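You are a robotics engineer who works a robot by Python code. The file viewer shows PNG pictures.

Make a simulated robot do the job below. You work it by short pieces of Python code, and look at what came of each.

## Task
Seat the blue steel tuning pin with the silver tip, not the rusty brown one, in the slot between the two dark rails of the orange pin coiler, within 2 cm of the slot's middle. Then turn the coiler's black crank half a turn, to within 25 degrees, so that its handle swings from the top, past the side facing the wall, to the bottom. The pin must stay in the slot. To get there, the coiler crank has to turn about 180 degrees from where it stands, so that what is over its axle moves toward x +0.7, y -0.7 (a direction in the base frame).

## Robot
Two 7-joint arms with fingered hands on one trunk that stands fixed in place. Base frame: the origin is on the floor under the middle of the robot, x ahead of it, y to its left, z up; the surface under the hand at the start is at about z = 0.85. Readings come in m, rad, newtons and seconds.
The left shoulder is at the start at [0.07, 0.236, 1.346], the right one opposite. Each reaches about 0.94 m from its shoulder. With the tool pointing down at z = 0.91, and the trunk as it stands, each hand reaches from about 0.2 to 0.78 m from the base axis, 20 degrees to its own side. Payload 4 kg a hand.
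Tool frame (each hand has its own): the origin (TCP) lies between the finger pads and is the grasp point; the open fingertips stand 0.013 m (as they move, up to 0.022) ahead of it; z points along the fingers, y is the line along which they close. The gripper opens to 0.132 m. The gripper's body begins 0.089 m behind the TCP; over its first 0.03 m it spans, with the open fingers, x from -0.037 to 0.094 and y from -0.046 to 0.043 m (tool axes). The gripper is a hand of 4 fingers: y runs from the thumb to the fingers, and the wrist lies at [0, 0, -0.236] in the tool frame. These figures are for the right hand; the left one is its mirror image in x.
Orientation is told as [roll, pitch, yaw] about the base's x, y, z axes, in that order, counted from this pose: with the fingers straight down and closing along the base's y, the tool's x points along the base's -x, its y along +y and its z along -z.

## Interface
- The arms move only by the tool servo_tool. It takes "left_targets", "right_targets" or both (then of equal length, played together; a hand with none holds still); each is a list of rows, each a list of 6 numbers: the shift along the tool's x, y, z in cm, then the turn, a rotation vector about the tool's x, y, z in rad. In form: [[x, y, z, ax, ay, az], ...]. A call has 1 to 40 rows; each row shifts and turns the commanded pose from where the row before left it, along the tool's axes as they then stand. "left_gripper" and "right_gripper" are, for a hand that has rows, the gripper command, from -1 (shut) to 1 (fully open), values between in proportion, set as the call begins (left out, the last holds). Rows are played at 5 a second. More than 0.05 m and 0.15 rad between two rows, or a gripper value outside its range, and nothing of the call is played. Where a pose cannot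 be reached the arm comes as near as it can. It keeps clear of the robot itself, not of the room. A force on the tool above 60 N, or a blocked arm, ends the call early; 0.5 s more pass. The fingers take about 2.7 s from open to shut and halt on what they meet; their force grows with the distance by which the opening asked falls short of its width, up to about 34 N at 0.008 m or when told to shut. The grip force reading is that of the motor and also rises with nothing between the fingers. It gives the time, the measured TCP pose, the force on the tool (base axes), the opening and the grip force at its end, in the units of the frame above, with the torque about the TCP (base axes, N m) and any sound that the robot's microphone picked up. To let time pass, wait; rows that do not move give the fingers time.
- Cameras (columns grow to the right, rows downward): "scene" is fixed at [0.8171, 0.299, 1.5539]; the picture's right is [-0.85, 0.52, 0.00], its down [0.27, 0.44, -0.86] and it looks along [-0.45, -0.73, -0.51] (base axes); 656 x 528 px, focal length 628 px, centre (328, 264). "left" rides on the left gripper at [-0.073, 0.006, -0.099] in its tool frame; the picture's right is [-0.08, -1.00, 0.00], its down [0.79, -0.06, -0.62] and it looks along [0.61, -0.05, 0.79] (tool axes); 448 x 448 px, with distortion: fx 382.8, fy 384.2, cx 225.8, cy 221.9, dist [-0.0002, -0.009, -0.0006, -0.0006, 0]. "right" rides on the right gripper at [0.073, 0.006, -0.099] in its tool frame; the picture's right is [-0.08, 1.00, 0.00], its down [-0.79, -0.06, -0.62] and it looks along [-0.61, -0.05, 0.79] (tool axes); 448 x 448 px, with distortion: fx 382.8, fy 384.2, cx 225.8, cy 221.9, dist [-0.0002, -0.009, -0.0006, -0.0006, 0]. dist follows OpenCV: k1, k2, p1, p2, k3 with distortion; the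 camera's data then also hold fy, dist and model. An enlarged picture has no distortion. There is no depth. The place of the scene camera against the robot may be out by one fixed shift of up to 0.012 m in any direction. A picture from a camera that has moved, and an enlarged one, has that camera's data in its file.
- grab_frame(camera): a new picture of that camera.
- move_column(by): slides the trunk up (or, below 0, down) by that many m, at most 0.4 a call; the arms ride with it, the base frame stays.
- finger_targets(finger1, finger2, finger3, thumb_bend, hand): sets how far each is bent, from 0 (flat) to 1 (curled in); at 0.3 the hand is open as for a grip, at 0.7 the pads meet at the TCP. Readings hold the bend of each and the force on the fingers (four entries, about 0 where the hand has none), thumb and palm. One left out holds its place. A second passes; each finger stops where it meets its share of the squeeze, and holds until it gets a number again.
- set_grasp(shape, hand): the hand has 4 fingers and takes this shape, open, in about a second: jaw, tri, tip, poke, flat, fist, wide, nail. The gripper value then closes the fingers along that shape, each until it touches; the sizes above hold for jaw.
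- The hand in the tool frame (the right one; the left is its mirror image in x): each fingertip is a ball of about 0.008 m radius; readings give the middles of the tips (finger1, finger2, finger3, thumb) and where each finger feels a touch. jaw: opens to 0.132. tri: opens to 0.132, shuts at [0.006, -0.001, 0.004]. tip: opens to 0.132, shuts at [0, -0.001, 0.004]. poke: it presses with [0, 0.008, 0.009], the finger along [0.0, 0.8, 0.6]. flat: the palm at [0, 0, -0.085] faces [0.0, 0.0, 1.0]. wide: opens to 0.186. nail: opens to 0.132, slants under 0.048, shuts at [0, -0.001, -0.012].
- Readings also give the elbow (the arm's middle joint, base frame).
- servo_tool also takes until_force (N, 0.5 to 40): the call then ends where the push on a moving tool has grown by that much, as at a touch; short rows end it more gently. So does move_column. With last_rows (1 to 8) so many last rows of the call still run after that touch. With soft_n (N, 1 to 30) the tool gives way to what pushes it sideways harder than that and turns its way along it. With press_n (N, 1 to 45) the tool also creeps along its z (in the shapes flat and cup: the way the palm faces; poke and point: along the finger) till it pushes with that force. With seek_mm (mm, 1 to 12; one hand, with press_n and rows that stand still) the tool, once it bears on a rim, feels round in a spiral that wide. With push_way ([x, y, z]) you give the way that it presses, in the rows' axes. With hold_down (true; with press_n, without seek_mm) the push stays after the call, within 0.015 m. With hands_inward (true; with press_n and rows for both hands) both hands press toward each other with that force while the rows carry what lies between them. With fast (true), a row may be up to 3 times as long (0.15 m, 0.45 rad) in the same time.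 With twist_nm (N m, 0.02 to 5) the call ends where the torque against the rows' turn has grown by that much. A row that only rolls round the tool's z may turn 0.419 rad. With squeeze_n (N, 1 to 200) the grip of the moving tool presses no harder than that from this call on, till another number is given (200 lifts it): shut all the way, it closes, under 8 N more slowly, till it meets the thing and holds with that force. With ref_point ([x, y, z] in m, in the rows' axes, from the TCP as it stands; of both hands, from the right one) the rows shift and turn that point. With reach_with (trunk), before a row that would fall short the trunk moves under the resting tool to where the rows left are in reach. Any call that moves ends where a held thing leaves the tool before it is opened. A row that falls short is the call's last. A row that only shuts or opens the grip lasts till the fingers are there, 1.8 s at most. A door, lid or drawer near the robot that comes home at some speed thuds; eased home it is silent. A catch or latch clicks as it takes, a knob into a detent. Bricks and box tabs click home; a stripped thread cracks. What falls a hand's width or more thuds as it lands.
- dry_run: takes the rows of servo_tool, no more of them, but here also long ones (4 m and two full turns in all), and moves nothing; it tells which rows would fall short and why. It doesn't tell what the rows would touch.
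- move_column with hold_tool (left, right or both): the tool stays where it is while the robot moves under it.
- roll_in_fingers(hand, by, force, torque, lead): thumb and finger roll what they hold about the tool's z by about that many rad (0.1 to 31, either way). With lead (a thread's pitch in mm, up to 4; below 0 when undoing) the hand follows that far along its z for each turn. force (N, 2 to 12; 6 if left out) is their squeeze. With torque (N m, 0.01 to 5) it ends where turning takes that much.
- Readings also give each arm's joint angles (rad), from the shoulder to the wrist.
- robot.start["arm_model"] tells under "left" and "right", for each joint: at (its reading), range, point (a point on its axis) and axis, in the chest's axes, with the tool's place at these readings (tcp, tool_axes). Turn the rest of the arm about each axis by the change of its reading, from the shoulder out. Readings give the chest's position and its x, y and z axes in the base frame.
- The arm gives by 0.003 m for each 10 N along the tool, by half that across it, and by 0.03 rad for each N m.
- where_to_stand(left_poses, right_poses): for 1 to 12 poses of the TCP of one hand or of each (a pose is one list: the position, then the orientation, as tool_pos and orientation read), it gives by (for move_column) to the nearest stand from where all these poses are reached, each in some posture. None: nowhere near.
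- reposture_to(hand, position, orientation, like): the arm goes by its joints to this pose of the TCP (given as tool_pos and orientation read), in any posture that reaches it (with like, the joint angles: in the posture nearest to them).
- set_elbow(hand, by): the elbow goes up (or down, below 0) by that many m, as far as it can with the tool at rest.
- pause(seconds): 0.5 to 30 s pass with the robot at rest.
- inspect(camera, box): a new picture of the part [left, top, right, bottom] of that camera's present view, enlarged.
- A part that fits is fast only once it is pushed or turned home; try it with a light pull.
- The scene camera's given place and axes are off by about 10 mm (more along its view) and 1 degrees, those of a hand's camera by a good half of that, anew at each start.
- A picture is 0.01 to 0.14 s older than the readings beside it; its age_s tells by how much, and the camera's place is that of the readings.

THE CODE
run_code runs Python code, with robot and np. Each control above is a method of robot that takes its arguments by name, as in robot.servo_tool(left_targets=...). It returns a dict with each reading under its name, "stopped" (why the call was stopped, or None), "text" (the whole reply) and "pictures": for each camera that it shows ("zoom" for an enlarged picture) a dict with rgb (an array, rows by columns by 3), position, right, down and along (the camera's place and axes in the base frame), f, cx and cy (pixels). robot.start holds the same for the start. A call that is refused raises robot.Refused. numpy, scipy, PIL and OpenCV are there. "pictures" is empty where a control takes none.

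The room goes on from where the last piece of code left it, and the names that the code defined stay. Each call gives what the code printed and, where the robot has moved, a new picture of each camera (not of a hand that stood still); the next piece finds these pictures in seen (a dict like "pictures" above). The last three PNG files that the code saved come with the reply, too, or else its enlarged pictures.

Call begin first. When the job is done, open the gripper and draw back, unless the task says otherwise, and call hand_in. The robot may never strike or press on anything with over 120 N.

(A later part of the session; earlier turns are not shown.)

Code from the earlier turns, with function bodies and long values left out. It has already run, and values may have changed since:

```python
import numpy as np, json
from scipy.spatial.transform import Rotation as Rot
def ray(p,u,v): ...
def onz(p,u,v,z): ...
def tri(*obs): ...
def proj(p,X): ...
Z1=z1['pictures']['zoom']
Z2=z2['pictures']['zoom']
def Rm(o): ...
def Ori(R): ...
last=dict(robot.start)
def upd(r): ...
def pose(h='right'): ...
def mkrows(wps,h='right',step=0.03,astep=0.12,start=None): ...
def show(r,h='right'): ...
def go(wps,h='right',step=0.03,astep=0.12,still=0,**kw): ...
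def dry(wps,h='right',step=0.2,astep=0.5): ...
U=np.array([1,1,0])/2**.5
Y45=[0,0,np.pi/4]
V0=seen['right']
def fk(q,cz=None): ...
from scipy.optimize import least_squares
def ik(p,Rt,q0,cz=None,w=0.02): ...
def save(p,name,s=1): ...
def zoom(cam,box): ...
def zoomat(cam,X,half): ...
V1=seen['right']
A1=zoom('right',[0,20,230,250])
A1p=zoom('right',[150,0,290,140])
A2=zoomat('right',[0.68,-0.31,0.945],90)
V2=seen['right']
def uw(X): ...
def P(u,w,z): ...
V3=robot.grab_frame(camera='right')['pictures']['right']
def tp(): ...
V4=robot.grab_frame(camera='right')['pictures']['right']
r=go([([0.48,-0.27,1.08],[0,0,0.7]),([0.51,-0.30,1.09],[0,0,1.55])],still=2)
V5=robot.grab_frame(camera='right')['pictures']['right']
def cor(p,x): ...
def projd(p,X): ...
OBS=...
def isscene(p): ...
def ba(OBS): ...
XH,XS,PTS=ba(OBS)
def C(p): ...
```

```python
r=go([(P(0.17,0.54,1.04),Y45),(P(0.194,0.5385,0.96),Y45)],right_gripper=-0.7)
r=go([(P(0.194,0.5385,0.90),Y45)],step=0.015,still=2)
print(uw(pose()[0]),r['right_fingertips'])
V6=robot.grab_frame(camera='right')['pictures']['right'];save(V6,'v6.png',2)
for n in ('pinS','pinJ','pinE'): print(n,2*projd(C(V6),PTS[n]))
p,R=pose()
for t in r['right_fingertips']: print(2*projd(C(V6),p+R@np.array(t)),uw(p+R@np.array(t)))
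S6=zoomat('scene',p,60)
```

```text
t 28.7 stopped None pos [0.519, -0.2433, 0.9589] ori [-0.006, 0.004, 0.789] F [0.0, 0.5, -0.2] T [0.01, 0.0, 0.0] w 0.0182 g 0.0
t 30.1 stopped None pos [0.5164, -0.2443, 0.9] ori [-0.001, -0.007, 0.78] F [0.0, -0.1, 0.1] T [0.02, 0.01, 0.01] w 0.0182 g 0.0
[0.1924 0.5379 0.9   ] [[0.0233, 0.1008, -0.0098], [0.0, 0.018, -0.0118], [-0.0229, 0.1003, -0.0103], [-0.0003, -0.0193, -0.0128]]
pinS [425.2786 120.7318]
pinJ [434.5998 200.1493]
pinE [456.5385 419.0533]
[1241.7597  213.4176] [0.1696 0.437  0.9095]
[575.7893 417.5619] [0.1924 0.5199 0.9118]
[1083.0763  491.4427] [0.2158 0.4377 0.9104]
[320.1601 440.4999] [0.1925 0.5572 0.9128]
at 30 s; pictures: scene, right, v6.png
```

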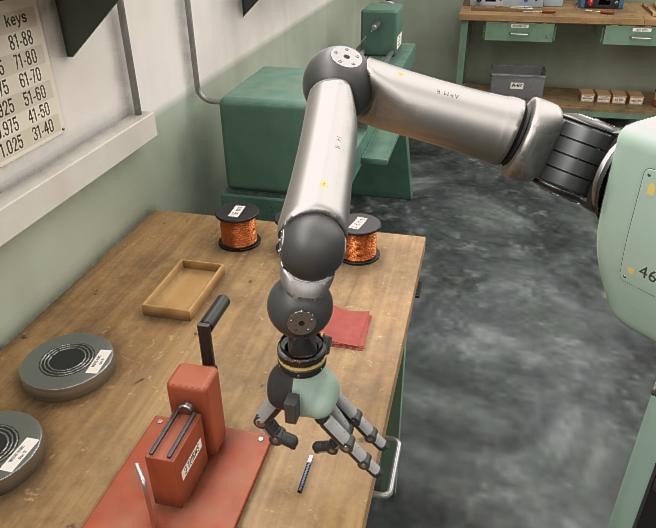

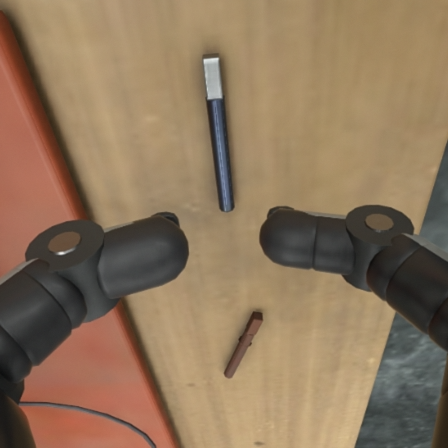

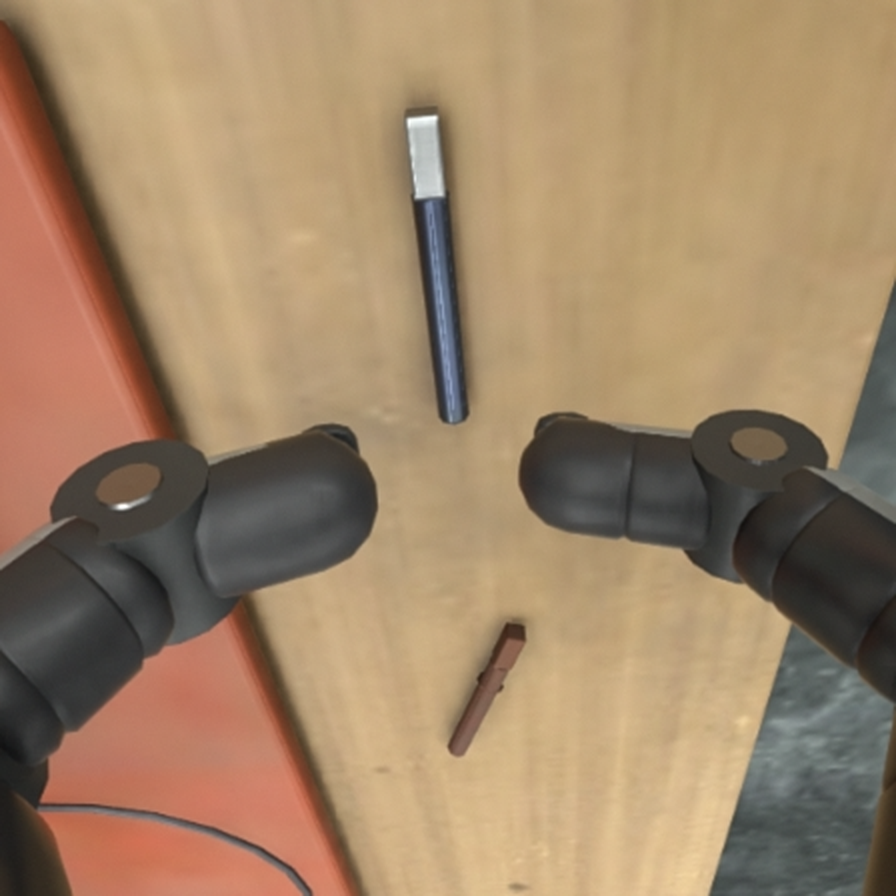

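```python
p6,R6=pose();ft6=np.array(last['right_fingertips'])
KN=[(V6,p6+R6@ft6[1],577/2,473/2),(V6,p6+R6@ft6[3],314/2,503/2)]
OBS['pinS'].append((V6,211.5,59));OBS['pinJ'].append((V6,215,98.5));OBS['pinE'].append((V6,227,208))
OBS['rustA'].append((V6,257.5,314));OBS['rustB'].append((V6,228.5,374.5))
def ba(OBS):
    names=list(OBS);X0=np.concatenate([tri(*OBS[n])[0] for n in names])
    def f(x):
        res=[x[:3]/0.012,x[3:6]/0.008,x[6:9]/0.02,x[9:12]/0.012]
        for p,X,u,v in KN: res.append((projd(cor(p,x[:6]),X)-[u,v])/p['f']/0.005)
        for i,n in enumerate(names):
            for p,u,v in OBS[n]:
                q=cor(p,x[6:12] if isscene(p) else x[:6])
                res.append((projd(q,x[12+3*i:15+3*i])-[u,v])/p['f']/0.003)
        return np.concatenate(res)
    s=least_squares(f,np.r_[np.zeros(12),X0],loss='soft_l1')
    print('hand',s.x[:6],'scene',s.x[6:12],'rms',np.sqrt(np.mean(s.fun[12:]**2)),s.fun[12:16])
    out={n:s.x[12+3*i:15+3*i] for i,n in enumerate(names)}
    for n in names: print(n,out[n],uw(out[n]))
    return s.x[:6],s.x[6:12],out
XH,XS,PTS=ba(OBS)
pc=uw((PTS['pinS']+PTS['pinE'])/2);print(pc)
r=go([(P(pc[0],pc[1]-0.0006,0.872),Y45)],step=0.01,still=1)
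print(uw(pose()[0]))
r=go([(P(pc[0],pc[1]-0.0006,0.840),Y45)],step=0.002,until_force=2.5)
print(uw(pose()[0]),r['right_fingertips'],r['right_finger forces']);print(r['text'])
```

```text
hand [-0.012   0.003   0.0086  0.0002 -0.0042  0.011 ] scene [ 0.0047  0.004   0.0089  0.0034 -0.0011  0.015 ] rms 0.5232830165308627 [ 1.9058  0.2705 -2.1344 -1.1109]
screw [ 0.5466 -0.3267  0.8635] [0.1555 0.6175 0.8635]
pinJ [ 0.5051 -0.2577  0.8561] [0.1749 0.5394 0.8561]
pinE [ 0.5408 -0.2222  0.8532] [0.2253 0.5395 0.8532]
pinS [ 0.496  -0.2668  0.8546] [0.1621 0.5394 0.8546]
rustA [ 0.5885 -0.1589  0.8523] [0.3037 0.5285 0.8523]
rustB [ 0.6451 -0.133   0.8544] [0.3621 0.5502 0.8544]
fs1 [ 0.8201 -0.052   0.8649] [0.5431 0.6167 0.8649]
fs2 [ 0.9335 -0.1645  0.8647] [0.5437 0.7764 0.8647]
railN [ 0.6879 -0.2796  0.953 ] [0.2887 0.6842 0.953 ]
railW [ 0.7052 -0.2972  0.9527] [0.2885 0.7088 0.9527]
post [ 0.726  -0.2871  0.9554] [0.3103 0.7163 0.9554]
knot [ 0.4156 -0.2566  0.8525] [0.1124 0.4753 0.8525]
[0.1937 0.5395 0.8539]
t 31.1 stopped None pos [0.5189, -0.244, 0.8717] ori [-0.002, 0.003, 0.789] F [0.6, 0.3, 0.1] T [-0.01, 0.0, 0.02] w 0.0182 g 0.0
[0.1944 0.5395 0.8717]
t 34.6 stopped stopped in row 15 (right hand): the force on the tool changed by as much as was asked; the commanded pose now lies on the row's line, as far along as the tool got pos [0.5187, -0.2435, 0.8477] ori [-0.002, 0.003, 0.789] F [0.7, 0.3, 0.4] T [0.01, -0.02, 0.04] w 0.0184 g 0.1
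[0.1946 0.539  0.8477] [[0.0233, 0.1008, -0.0098], [0.0, 0.018, -0.0118], [-0.0229, 0.1003, -0.0103], [-0.0003, -0.0193, -0.0128]] [0.0, 0.3, 0.1, 0.1, 0.0, 0.0]
t: 34.6
left_tool_pos: [0.4186, 0.2008, 1.2384]
left_orientation: [-0.002, -0.001, -0.001]
left_wrist_force: [-0.2, 0.3, 0.3]
left_wrist_torque: [0.01, 0.0, 0.01]
left_width: 0.1318
left_grasp_force: 0.0
left_shape: jaw
left_bend: [0.3, 0.3, 0.3, 0.3]
left_finger forces: [0.0, 0.0, 0.0, 0.0, 0.1, 0.0]
left_fingertips: [[-0.0229, 0.0736, 0.0054], [-0.0001, 0.074, 0.0055], [0.0234, 0.0739, 0.0045], [0.0, -0.0764, 0.0049]]
left_joint angles: [2.887, 0.517, -2.288, 1.934, -1.337, 1.026, -2.025]
left_elbow: [0.1685, 0.3861, 1.5256]
right_tool_pos: [0.5187, -0.2435, 0.8477]
right_orientation: [-0.002, 0.003, 0.789]
right_wrist_force: [0.7, 0.3, 0.4]
right_wrist_torque: [0.01, -0.02, 0.04]
right_width: 0.0184
right_grasp_force: 0.1
right_shape: nail
right_bend: [0.02, 0.7, 0.02, 0.53]
right_finger forces: [0.0, 0.3, 0.1, 0.1, 0.0, 0.0]
right_fingertips: [[0.0233, 0.1008, -0.0098], [0.0, 0.018, -0.0118], [-0.0229, 0.1003, -0.0103], [-0.0003, -0.0193, -0.0128]]
right_joint angles: [1.848, 0.686, -2.187, 1.799, -1.101, 0.11, 0.284]
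right_elbow: [0.3497, -0.4373, 1.287]
right joints allow a turn about the tool's z of: [2.793, -3.316]
trunk travel left (down, up): [-0.705, 0.235]
chest position: [0.0041, -0.0003, 1.2255]
chest axes: [[1.0, 0.0, -0.0031], [0.0, 1.0, 0.0002], [0.0031, -0.0002, 1.0]]
stopped in row 15 (right hand): the force on the tool changed by as much as was asked; the commanded pose now lies on the row's line, as far along as the tool got
at 35 s; pictures: scene, right
```

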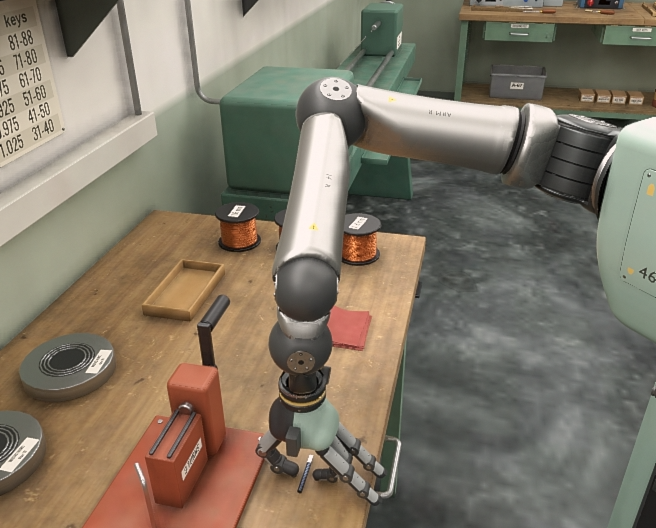

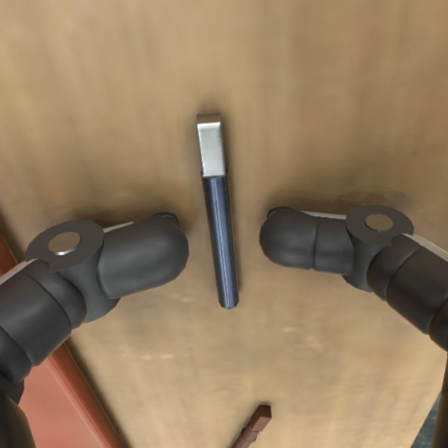

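```python
ST=[[0.]*6]
r=upd(robot.servo_tool(right_targets=ST*4,press_n=3));show(r);print(r['right_finger forces'])
r=upd(robot.servo_tool(right_targets=ST*8,press_n=3,squeeze_n=5,right_gripper=-1));show(r);print(r['right_finger forces'],r['right_fingertips'])
print(r['text'][-600:])
G1=zoom('right',[140,110,310,320])
```

```text
t 35.6 stopped None pos [0.5185, -0.2439, 0.8474] ori [0.008, 0.005, 0.79] F [0.5, -0.3, 2.4] T [-0.02, 0.0, 0.02] w 0.0198 g 0.0
[0.0, 1.1, 0.1, 0.2, 1.9, 0.0]
t 37.7 stopped None pos [0.5171, -0.243, 0.8462] ori [0.014, 0.003, 0.784] F [-2.1, 1.9, 3.5] T [0.21, 0.19, 0.11] w 0.0033 g 4.5
[2.0, 4.2, 2.2, 0.0, 3.8, 0.0] [[0.0234, 0.0952, -0.006], [-0.0001, 0.0073, -0.0112], [-0.023, 0.0955, -0.0056], [0.0001, -0.0134, -0.0133]]
 0.0]
right_fingertips: [[0.0234, 0.0952, -0.006], [-0.0001, 0.0073, -0.0112], [-0.023, 0.0955, -0.0056], [0.0001, -0.0134, -0.0133]]
right_touch: [[0.023, 0.0904, -0.0021], [-0.0002, 0.0021, -0.011], [-0.0233, 0.0899, -0.0025], [0.0006, -0.0054, -0.0094]]
right_joint angles: [1.845, 0.689, -2.185, 1.791, -1.1, 0.126, 0.279]
right_elbow: [0.3505, -0.4373, 1.288]
right joints allow a turn about the tool's z of: [2.793, -3.316]
trunk travel left (down, up): [-0.705, 0.235]
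chest position: [0.0038, 0.0005, 1.225]
chest axes: [[1.0, 0.0001, -0.0025], [-0.0001, 1.0, -0.0002], [0.0025, 0.0002, 1.0]]
at 38 s; pictures: scene, right, 047_zoom.png
```

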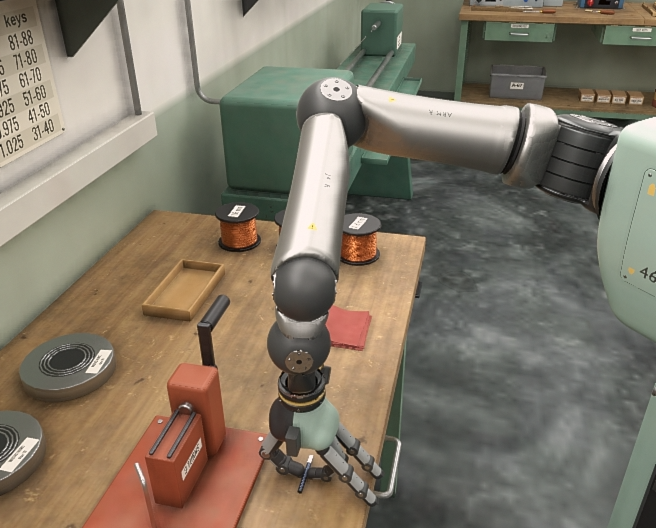

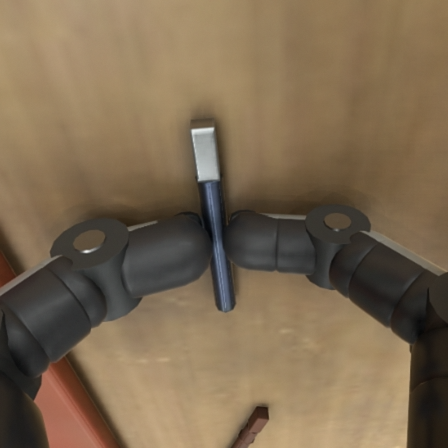

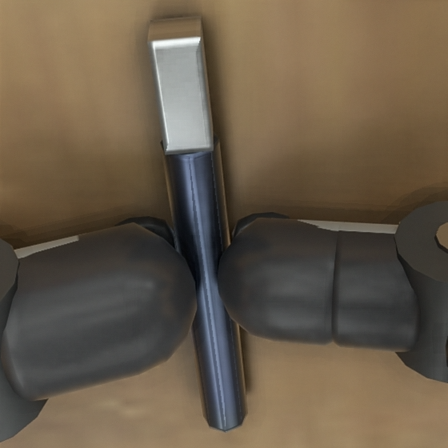

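```python
p,R=pose()
r=go([(p+[0,0,0.008],R),(p+[0,0,0.04],R)],step=0.008,still=2)
print(r['right_finger forces'],r['right_fingertips'],r.get('right_touch'))
G2=zoom('right',[140,110,310,320])
S7=zoomat('scene',pose()[0],45)
```

```text
t 39.2 stopped None pos [0.518, -0.2456, 0.8848] ori [0.004, 0.004, 0.78] F [-0.5, 0.3, 0.4] T [0.0, 0.03, -0.02] w 0.0031 g 5.3
[0.1, 3.5, 0.0, 0.0, 3.2, 0.0] [[0.0232, 0.0922, -0.0029], [-0.0001, 0.0073, -0.0112], [-0.0235, 0.0919, -0.0033], [0.0001, -0.0134, -0.0133]] [None, [-0.0001, 0.0011, -0.0097], None, [-0.0002, -0.006, -0.0098]]
at 39 s; pictures: scene, right, 050_zoom.png, 052_zoom.png
```

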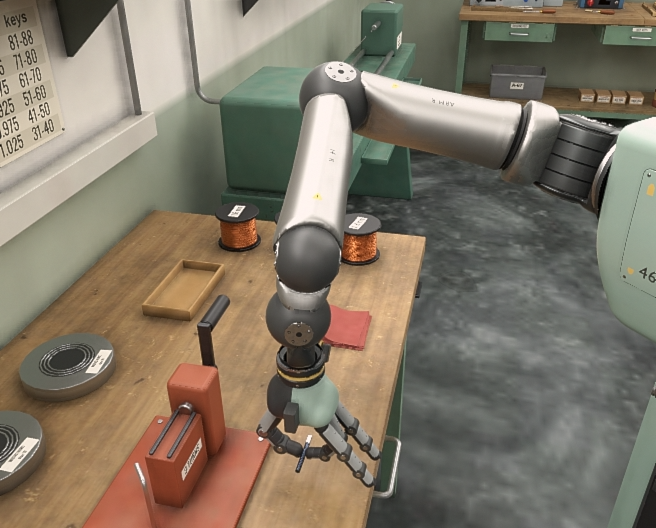

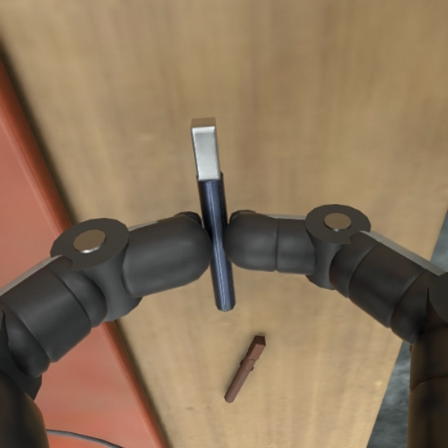

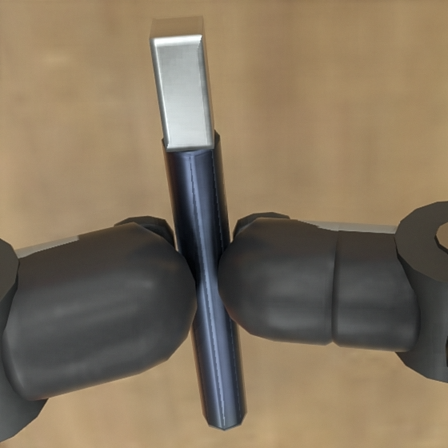

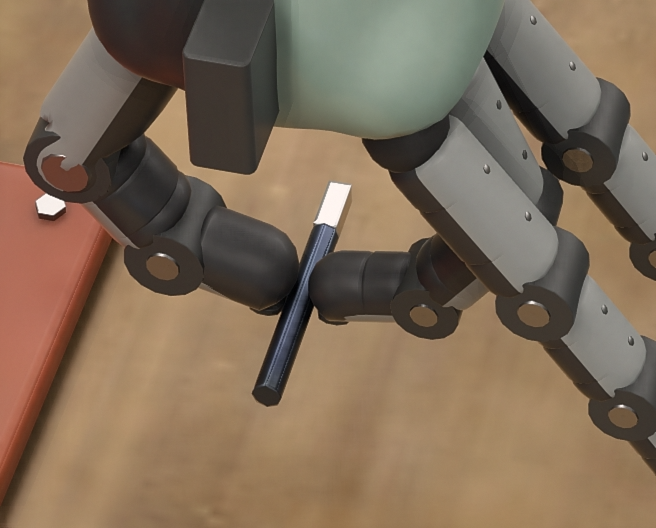

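```python
def T(*obs):
    X,e=tri(*[(C(p),u,v) for p,u,v in obs]);return uw(X),e
print('handle end',T((Z1,348,41),(Z2,55,208),(V0,228,237)))
print('crank top',T((Z1,304,95),(Z2,141,279),(V0,291,283)))
print('head top front near',T((Z1,311,228),(Z2,224,266),(A1,173,241),(V4,142,375)))
print('head top front wall',T((Z1,230,221),(Z2,178,307),(A1,55,244),(V4,113,402)))
print('head top back near',T((Z1,329,190),(A1,150,132),(V4,85,359)))
print('block front near corner',T((Z1,249,389),(A2,299,309),(A1,238,364),(V4,240,366)))
print('rail start near',T((Z1,283,286),(A2,262,32),(V4,154,347)))
print('rail start wall',T((Z1,247,279),(A2,168,39),(V4,151,364)))
print('spindle',T((Z1,263,268),(A2,214,49)))
# pin in the tool frame
p,R=pose()
for n,a,b in [('S',(177,40),(340,186)),('J',(191,151),(325,227)),('E',(224,418),(266,394))]:
    X,e=tri((C(G2),*a),(C(S7),*b));print(n,R.T@(X-p),e)
    o,d=ray(C(G2),*a);o=R.T@(o-p);d=R.T@d;print(o+d*(-0.010-o[2])/d[2])
```

```text
handle end (array([0.0561, 0.6956, 1.0319]), array([0.0004, 0.0002, 0.0005]))
crank top (array([0.1292, 0.6972, 1.0371]), array([0.0002, 0.0007, 0.0008]))
head top front near (array([0.1989, 0.6715, 0.989 ]), array([0.0027, 0.0024, 0.0033, 0.0023]))
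head top front wall (array([0.2005, 0.722 , 0.9863]), array([0.0006, 0.0015, 0.0018, 0.001 ]))
head top back near (array([0.1596, 0.6718, 0.9881]), array([0.0009, 0.0019, 0.0013]))
block front near corner (array([0.2915, 0.6768, 0.9481]), array([0.004 , 0.0012, 0.0029, 0.0001]))
rail start near (array([0.213 , 0.6848, 0.9528]), array([0.0011, 0.0011, 0.001 ]))
rail start wall (array([0.2163, 0.7073, 0.9551]), array([0.0008, 0.0048, 0.005 ]))
spindle (array([0.2133, 0.6968, 0.9643]), array([0.0005, 0.0005]))
S [ 0.0307 -0.0008 -0.0094] [0.0006 0.0006]
[ 0.0309 -0.0014 -0.01  ]
J [ 0.0171 -0.0008 -0.0097] [0.0006 0.0006]
[ 0.0172 -0.0014 -0.01  ]
E [-0.0326 -0.0011 -0.0082] [0.0006 0.0006]
[-0.0306 -0.0016 -0.01  ]
at 39 s; pictures: none, as the robot has not moved
```

```python
wp=[(P(0.20,0.54,0.95),Y45),(P(0.251,0.56,1.02),Y45),(P(0.251,0.6945,1.02),Y45),(P(0.251,0.6945,0.99),Y45)]
dry(wp+[(P(0.251,0.6945,0.948),Y45)])
r=go(wp,step=0.015,still=2)
print(uw(pose()[0]),r['right_finger forces'],r['right_joint angles'])
V8=robot.grab_frame(camera='right')['pictures']['right'];save(V8,'v8.png',2)
S8=zoomat('scene',P(0.22,0.6965,0.99),65);save(S8,'s8.png')
```

```text
every row is in reach
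right fingertips at the last pose, as now bent (base frame): [[0.588, -0.263, 0.951], [0.665, -0.307, 0.959], [0.62, -0.23, 0.951], [0.679, -0.321, 0.961]]
t 41.5 stopped stopped in row 10 (right hand): the held thing left the tool; the commanded pose is now the measured one pos [0.5474, -0.2288, 0.982] ori [0.002, -0.002, 0.789] F [0.1, 1.0, -1.1] T [0.04, 0.0, 0.0] w 0.0 g 5.1
[0.2253 0.5489 0.982 ] [0.1, 0.0, 0.1, 0.0, 0.0, 0.0] [2.073, 0.639, -2.086, 1.738, -1.306, 0.358, 0.253]
at 41 s; pictures: scene, right, v8.png, s8.png
```

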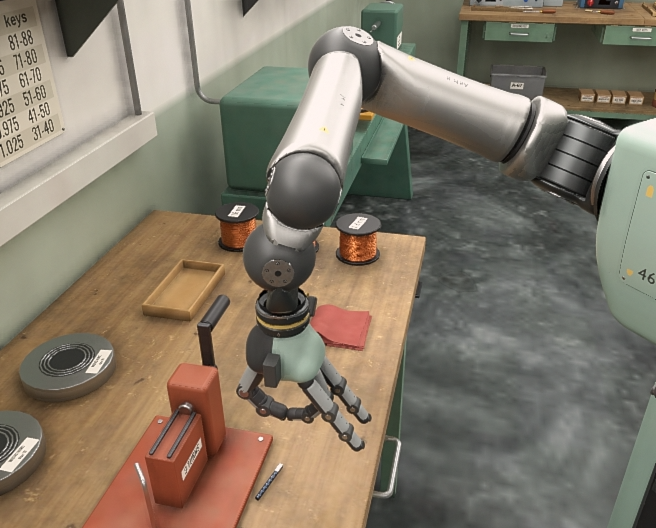

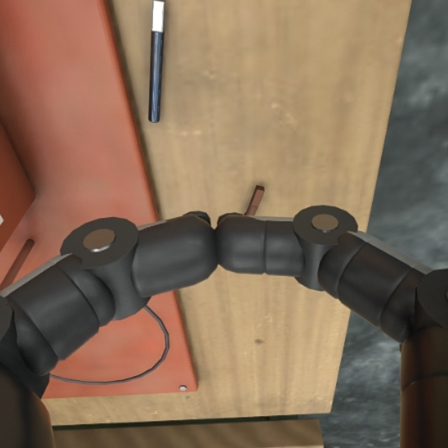

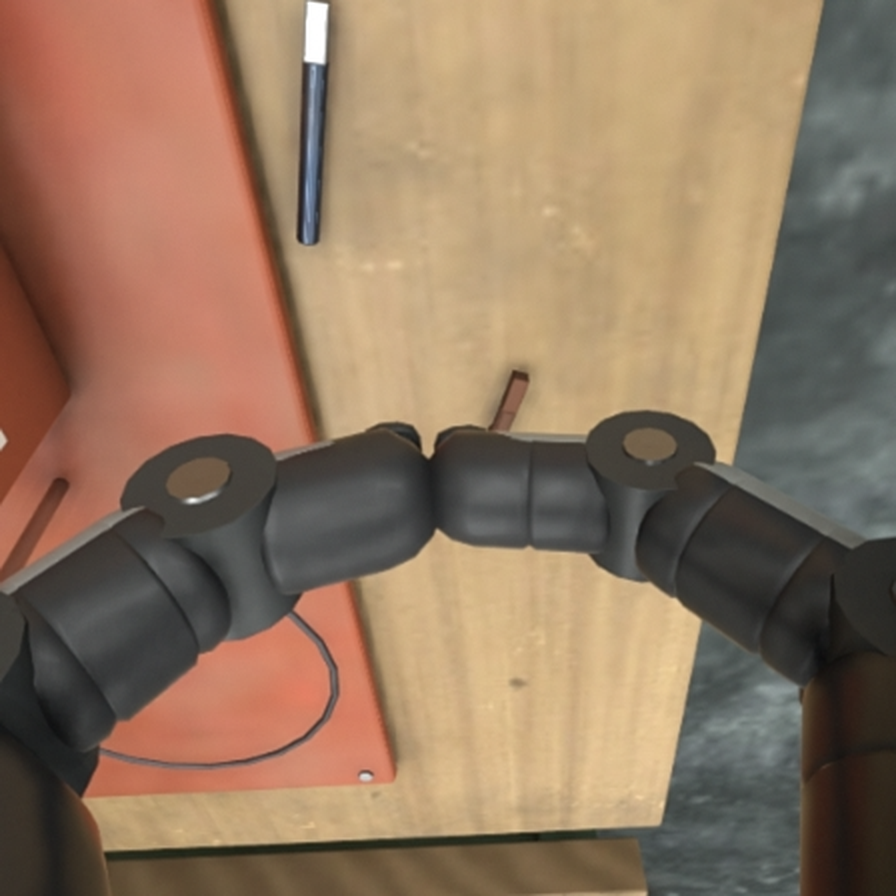

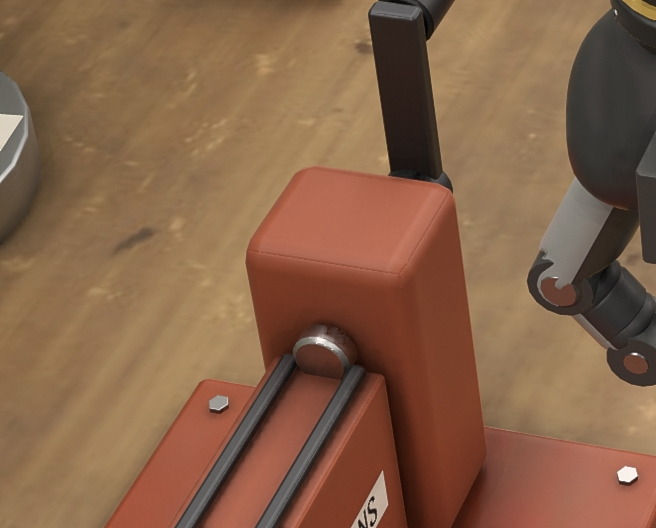

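```python
print(r['text'][-900:])
N0=zoom('right',[170,180,270,280])
S9=zoom('scene',[225,430,325,528])
r=go([(P(0.19,0.56,0.94),Y45)],step=0.02,still=3,right_gripper=-0.6)
V9=robot.grab_frame(camera='right')['pictures']['right'];save(V9,'v9.png',2);save(S9,'s9.png');save(N0,'n0.png')
```

```text
3839, 1.5217]
right_tool_pos: [0.5474, -0.2288, 0.982]
right_orientation: [0.002, -0.002, 0.789]
right_wrist_force: [0.1, 1.0, -1.1]
right_wrist_torque: [0.04, 0.0, 0.0]
right_width: 0.0
right_grasp_force: 5.1
right_shape: nail
right_bend: [0.13, 0.76, 0.13, 0.9]
right_finger forces: [0.1, 0.0, 0.1, 0.0, 0.0, 0.0]
right_fingertips: [[0.022, 0.0897, -0.002], [0.0004, 0.0044, -0.0125], [-0.023, 0.0907, -0.002], [-0.0001, -0.0101, -0.0135]]
right_joint angles: [2.073, 0.639, -2.086, 1.738, -1.306, 0.358, 0.253]
right_elbow: [0.3389, -0.4215, 1.3529]
right joints allow a turn about the tool's z of: [2.793, -3.316]
trunk travel left (down, up): [-0.704, 0.236]
chest position: [0.0035, -0.0009, 1.2233]
chest axes: [[1.0, 0.0, -0.0032], [0.0, 1.0, 0.0007], [0.0032, -0.0007, 1.0]]
heard: thud
stopped in row 10 (right hand): the held thing left the tool; the commanded pose is now the measured one
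t 42.8 stopped None pos [0.5301, -0.26, 0.941] ori [0.002, -0.001, 0.789] F [-0.1, 0.2, -1.1] T [0.01, 0.03, 0.01] w 0.0257 g 0.1
at 43 s; pictures: scene, right, v9.png, s9.png, n0.png
```

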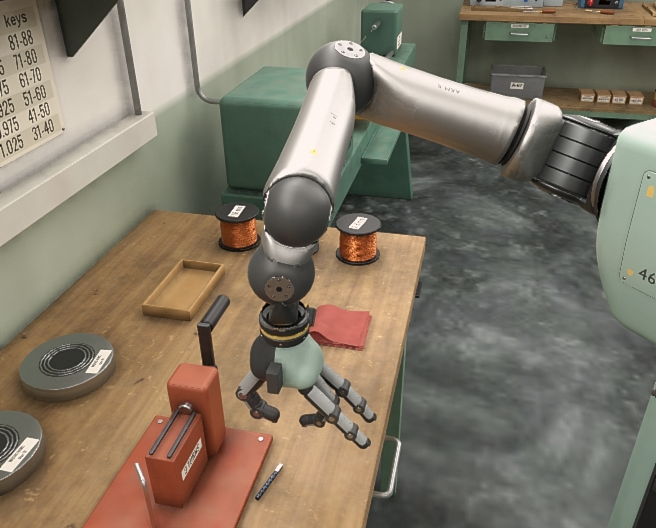

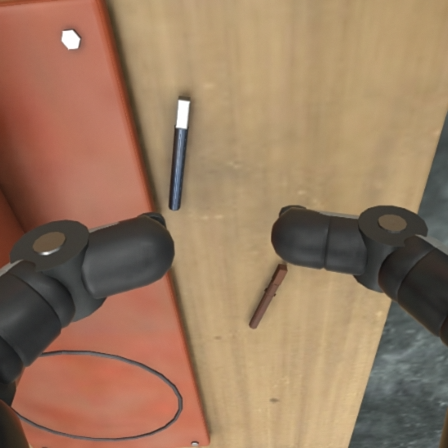

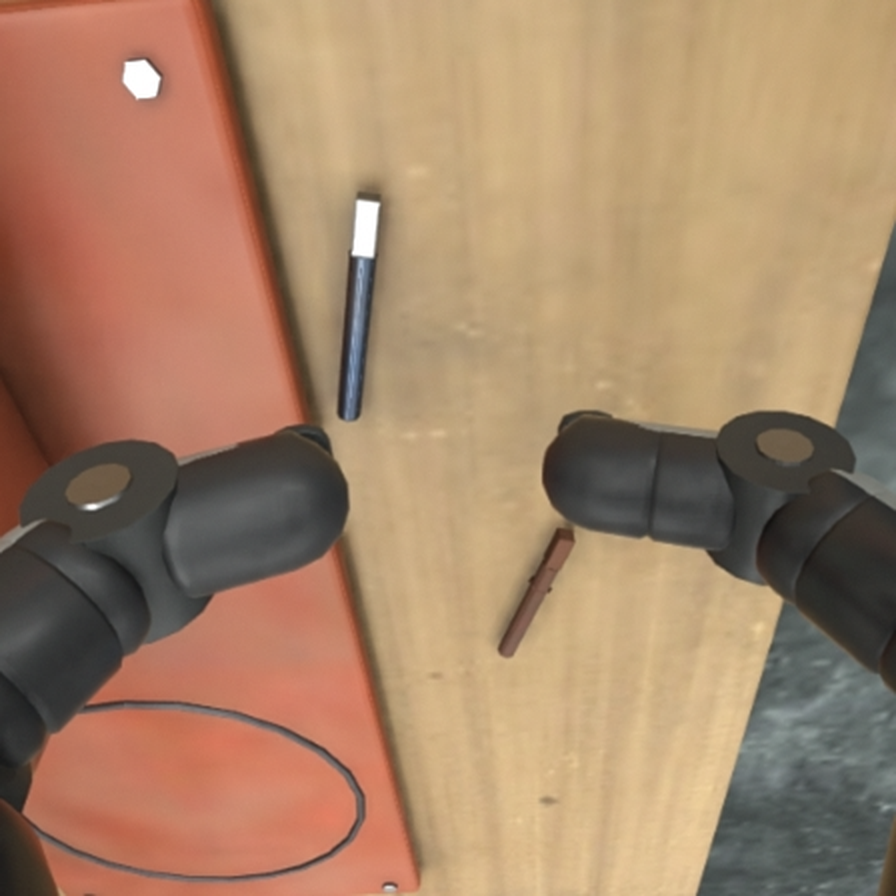

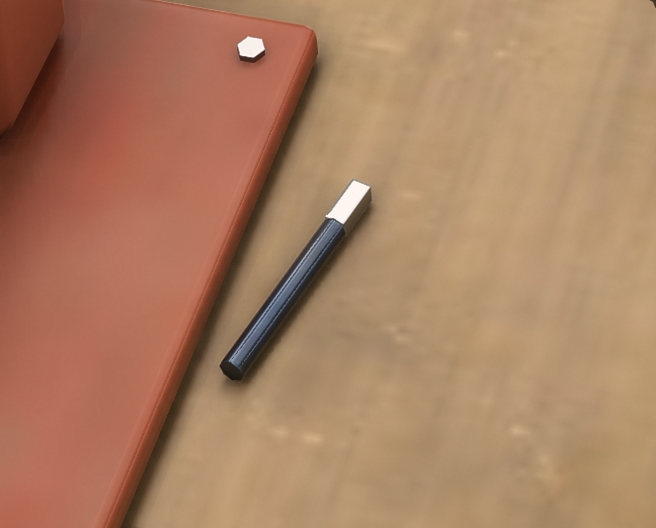

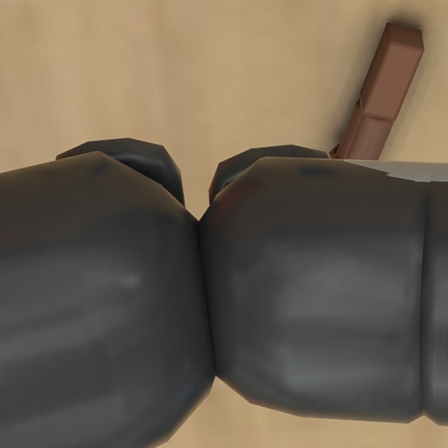

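```python
for n,a,b in [('S',(368/2,199/2),(362,184)),('J',(364/2,256/2),(336,220)),('E',(350/2,412/2),(232,362))]:
    print(n,T((V9,*a),(S9,*b)),uw(onz(C(V9),*a,0.857)))
print('screw',uw(onz(C(V9),142/2,79/2,0.864)))
for a in [(212,5),(262,230),(303,410),(385,750)]: print('edge',uw(onz(C(V9),a[0]/2,a[1]/2,0.857)))
for a in [(890,255),(700,880)]: print('table edge',uw(onz(C(V9),a[0]/2,a[1]/2,0.85)))
print('rust',uw(onz(C(V9),565/2,535/2,0.855)),uw(onz(C(V9),506/2,653/2,0.855)))
```

```text
S (array([0.1872, 0.5761, 0.8558]), array([0., 0.])) [0.1868 0.5759 0.857 ]
J (array([0.2008, 0.579 , 0.8566]), array([0., 0.])) [0.2006 0.5789 0.857 ]
E (array([0.248 , 0.5907, 0.8551]), array([0.0006, 0.0006])) [0.2465 0.5897 0.857 ]
screw [0.1562 0.6166 0.864 ]
edge [0.1455 0.6011 0.857 ]
edge [0.1922 0.6019 0.857 ]
edge [0.2447 0.6026 0.857 ]
edge [0.424 0.603 0.857]
table edge [0.2142 0.447  0.85  ]
table edge [0.5902 0.447  0.85  ]
rust [0.3027 0.5284 0.855 ] [0.3638 0.5495 0.855 ]
at 43 s; pictures: none, as the robot has not moved
```

```python
r=go([(P(0.19,0.53,0.96),Y45)],step=0.02)
r=upd(robot.set_grasp(shape='tip',hand='right'));print(r['right_fingertips'],r['right_bend'],r['right_width'])
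Sa=zoomat('scene',pose()[0]+[0,0,0.03],75);save(Sa,'sa.png')
r=upd(robot.servo_tool(right_targets=ST*10,right_gripper=-0.8));show(r);print(r['right_fingertips'],r['right_bend'],r['right_width'])
Sb=zoomat('scene',pose()[0]+[0,0,0.02],50);save(Sb,'sb.png')
Vb=robot.grab_frame(camera='right')['pictures']['right'];save(Vb,'vb.png',2)
```

```text
t 43.7 stopped None pos [0.5086, -0.2417, 0.9587] ori [0.001, -0.001, 0.781] F [-0.3, -0.1, -1.1] T [0.03, 0.02, 0.05] w 0.0257 g 0.0
[[0.0228, 0.1025, -0.0115], [0.0001, 0.0732, 0.0063], [-0.0222, 0.103, -0.0119], [-0.0007, -0.0738, 0.0046]] [0.01, 0.3, 0.0, 0.31] 0.132
t 49.3 stopped None pos [0.5087, -0.242, 0.9583] ori [0.003, -0.001, 0.781] F [-0.4, -0.1, 0.7] T [0.0, -0.01, 0.04] w 0.0148 g 0.0
[[0.0236, 0.103, -0.0118], [-0.0002, 0.0153, 0.0057], [-0.0222, 0.103, -0.0119], [-0.0001, -0.0176, 0.003]] [0.01, 0.66, 0.01, 0.66] 0.0148
at 49 s; pictures: scene, right, sa.png, sb.png, vb.png
```

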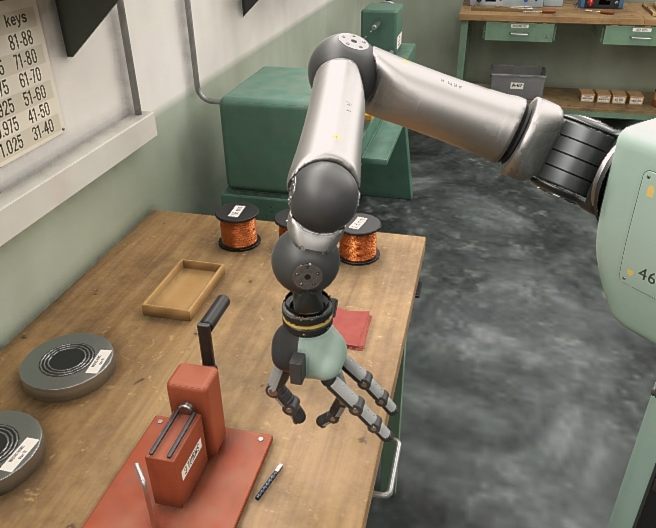

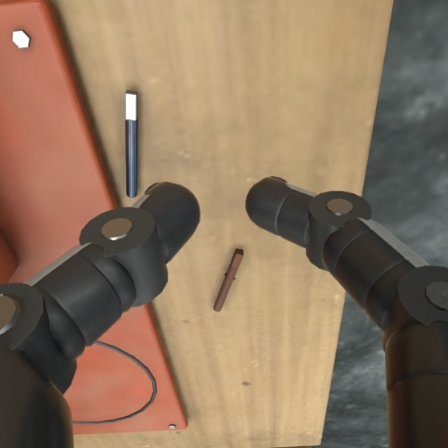

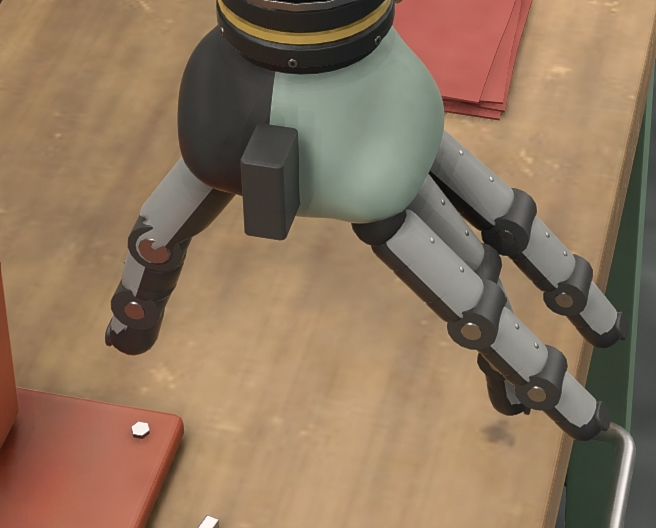

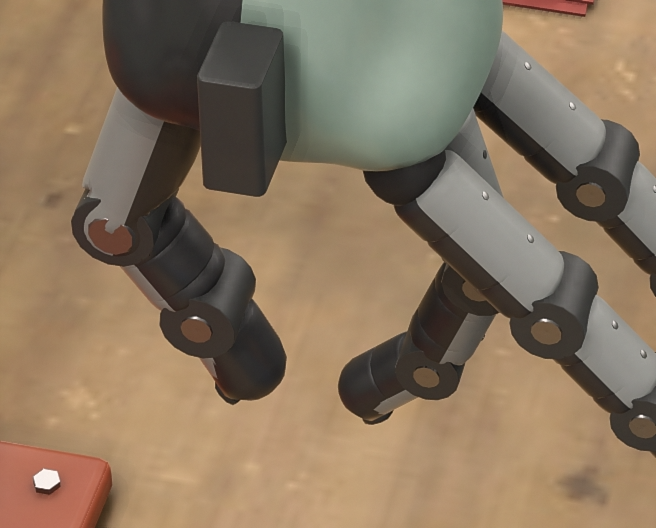

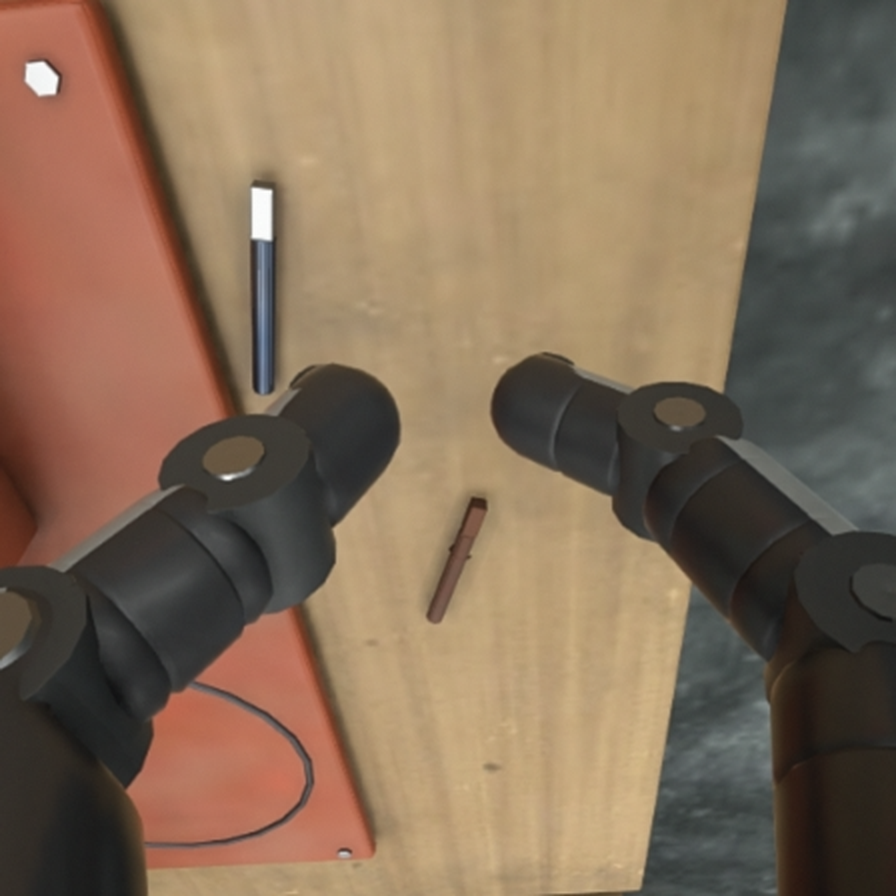

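```python
r=upd(robot.servo_tool(right_targets=ST*10,right_gripper=1));show(r)
th=np.array(r['right_fingertips'][3]);print(r['right_fingertips'])
Rt=Rot.from_rotvec(U*0.15).as_matrix()@Rm(Y45)
def at_thumb(u,w,z,R=None):
    R=Rt if R is None else R
    return (P(u,w,z)-R@th,R)
def thumb():
    p,R=pose();return uw(p+R@np.array(last['right_fingertips'][3]))
dry([at_thumb(0.208,0.591,0.93),at_thumb(0.208,0.591,0.858),at_thumb(0.208,0.54,0.858)])
r=go([at_thumb(0.208,0.591,0.93),at_thumb(0.208,0.591,0.882)],step=0.015,still=2);print(thumb())
Sa=zoom('scene',[215,400,345,528]);save(Sa,'sa.png')
Vb=robot.grab_frame(camera='right')['pictures']['right'];save(Vb,'vb.png',2)
```

```text
t 53.5 stopped None pos [0.5087, -0.242, 0.9583] ori [0.003, -0.001, 0.781] F [0.2, 0.5, -0.4] T [0.0, -0.02, -0.01] w 0.1321 g 0.1
[[0.0236, 0.103, -0.0118], [-0.0001, 0.0738, 0.0052], [-0.0224, 0.1032, -0.0124], [0.0005, -0.0752, 0.0035]]
every row is in reach
right fingertips at the last pose, as now bent (base frame): [[0.39, -0.128, 0.9], [0.425, -0.13, 0.879], [0.422, -0.095, 0.9], [0.53, -0.235, 0.859]]
t 55.5 stopped None pos [0.5142, -0.2181, 0.8979] ori [0.142, 0.002, 0.785] F [-0.3, -0.5, 0.0] T [-0.03, -0.02, -0.01] w 0.1321 g 0.1
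[0.2088 0.5918 0.8838]
at 56 s; pictures: scene, right, sa.png, vb.png
```

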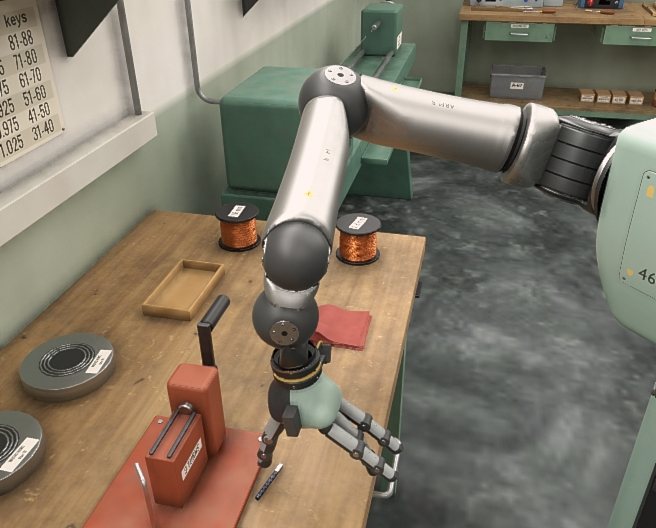

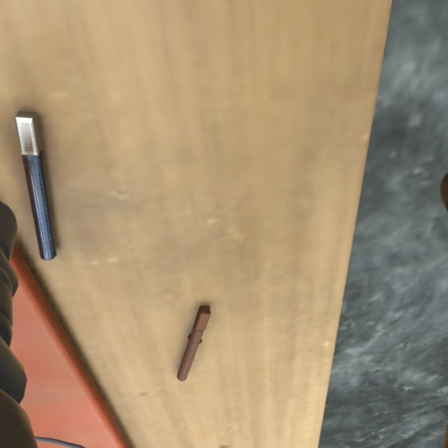

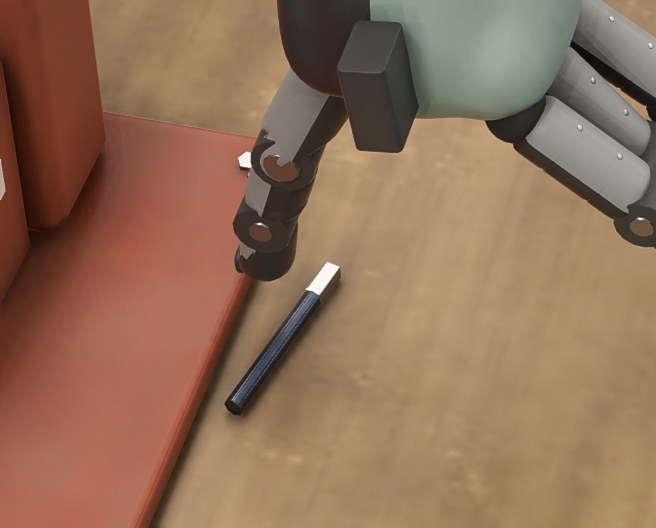

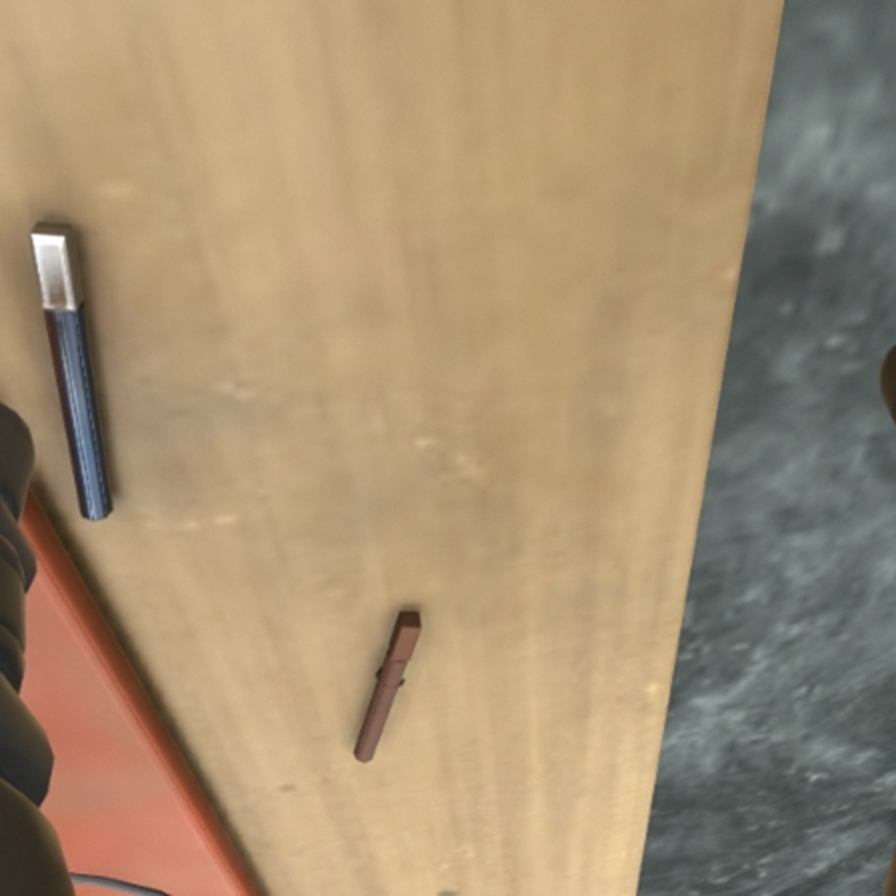

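```python
r=go([at_thumb(0.208,0.591,0.872)],step=0.006)
r=go([at_thumb(0.208,0.591,0.8595)],step=0.0015,until_force=2);print(thumb(),r['right_finger forces'],r.get('right_touch'))
Sa=zoom('scene',[225,430,325,528]);save(Sa,'sa.png')
```

```text
t 56.2 stopped None pos [0.513, -0.2171, 0.8869] ori [0.154, 0.003, 0.789] F [0.9, 0.3, -0.3] T [0.0, -0.01, 0.02] w 0.1321 g 0.0
t 58.3 stopped None pos [0.5127, -0.2182, 0.8737] ori [0.15, 0.003, 0.788] F [0.8, -0.7, 1.5] T [-0.06, -0.05, -0.04] w 0.1321 g 0.2
[0.2079 0.5907 0.859 ] [0.0, 0.0, 0.1, 0.1, 1.1, 0.0] [None, None, None, [0.0002, -0.0768, 0.0125]]
at 58 s; pictures: scene, right, sa.png
```

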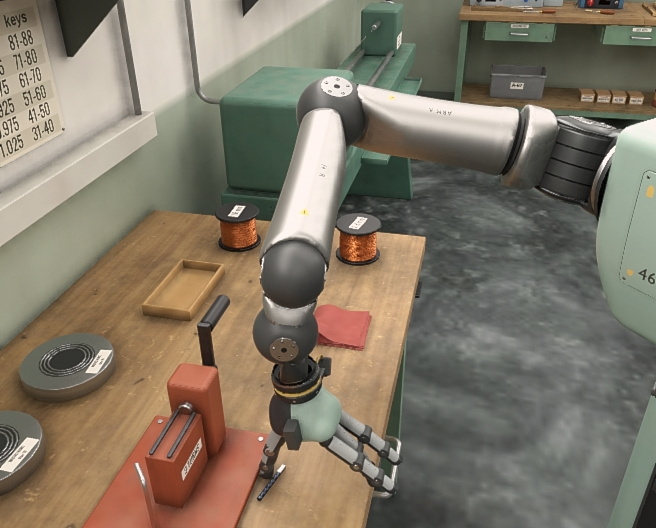

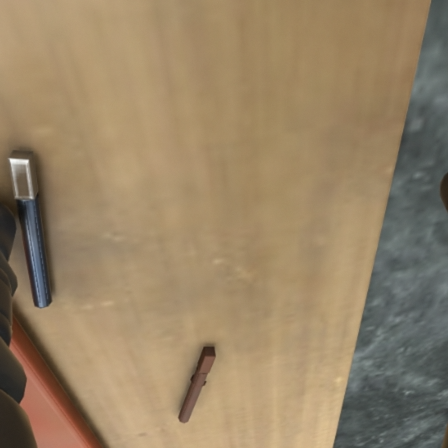

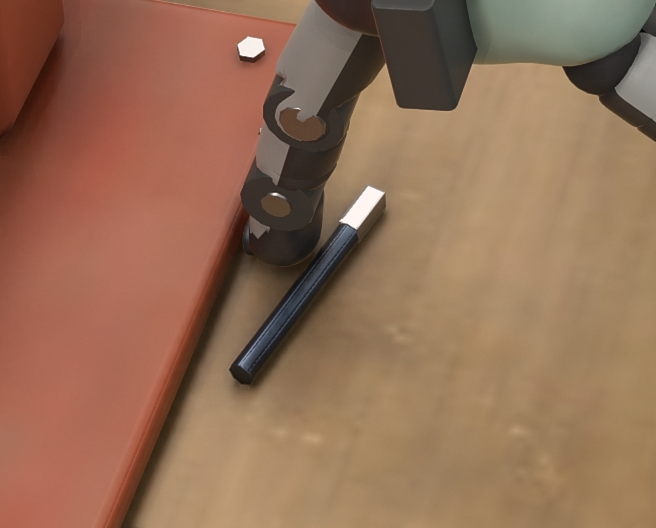

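```python
r=go([at_thumb(0.208,0.5905,0.8603),at_thumb(0.219,0.589,0.8603),at_thumb(0.219,0.570,0.8603)],step=0.003,until_force=4);print(thumb(),r['right_finger forces'],r.get('right_touch'))
Sa=zoom('scene',[235,430,335,528]);save(Sa,'sa.png')
```

```text
t 61.1 stopped None pos [0.5053, -0.1968, 0.8744] ori [0.146, -0.004, 0.78] F [-0.2, -0.4, 0.3] T [0.0, 0.01, -0.01] w 0.1321 g 0.0
[0.2173 0.5703 0.86  ] [0.1, 0.1, 0.1, 0.0, 0.2, 0.0] None
at 61 s; pictures: scene, right, sa.png
```

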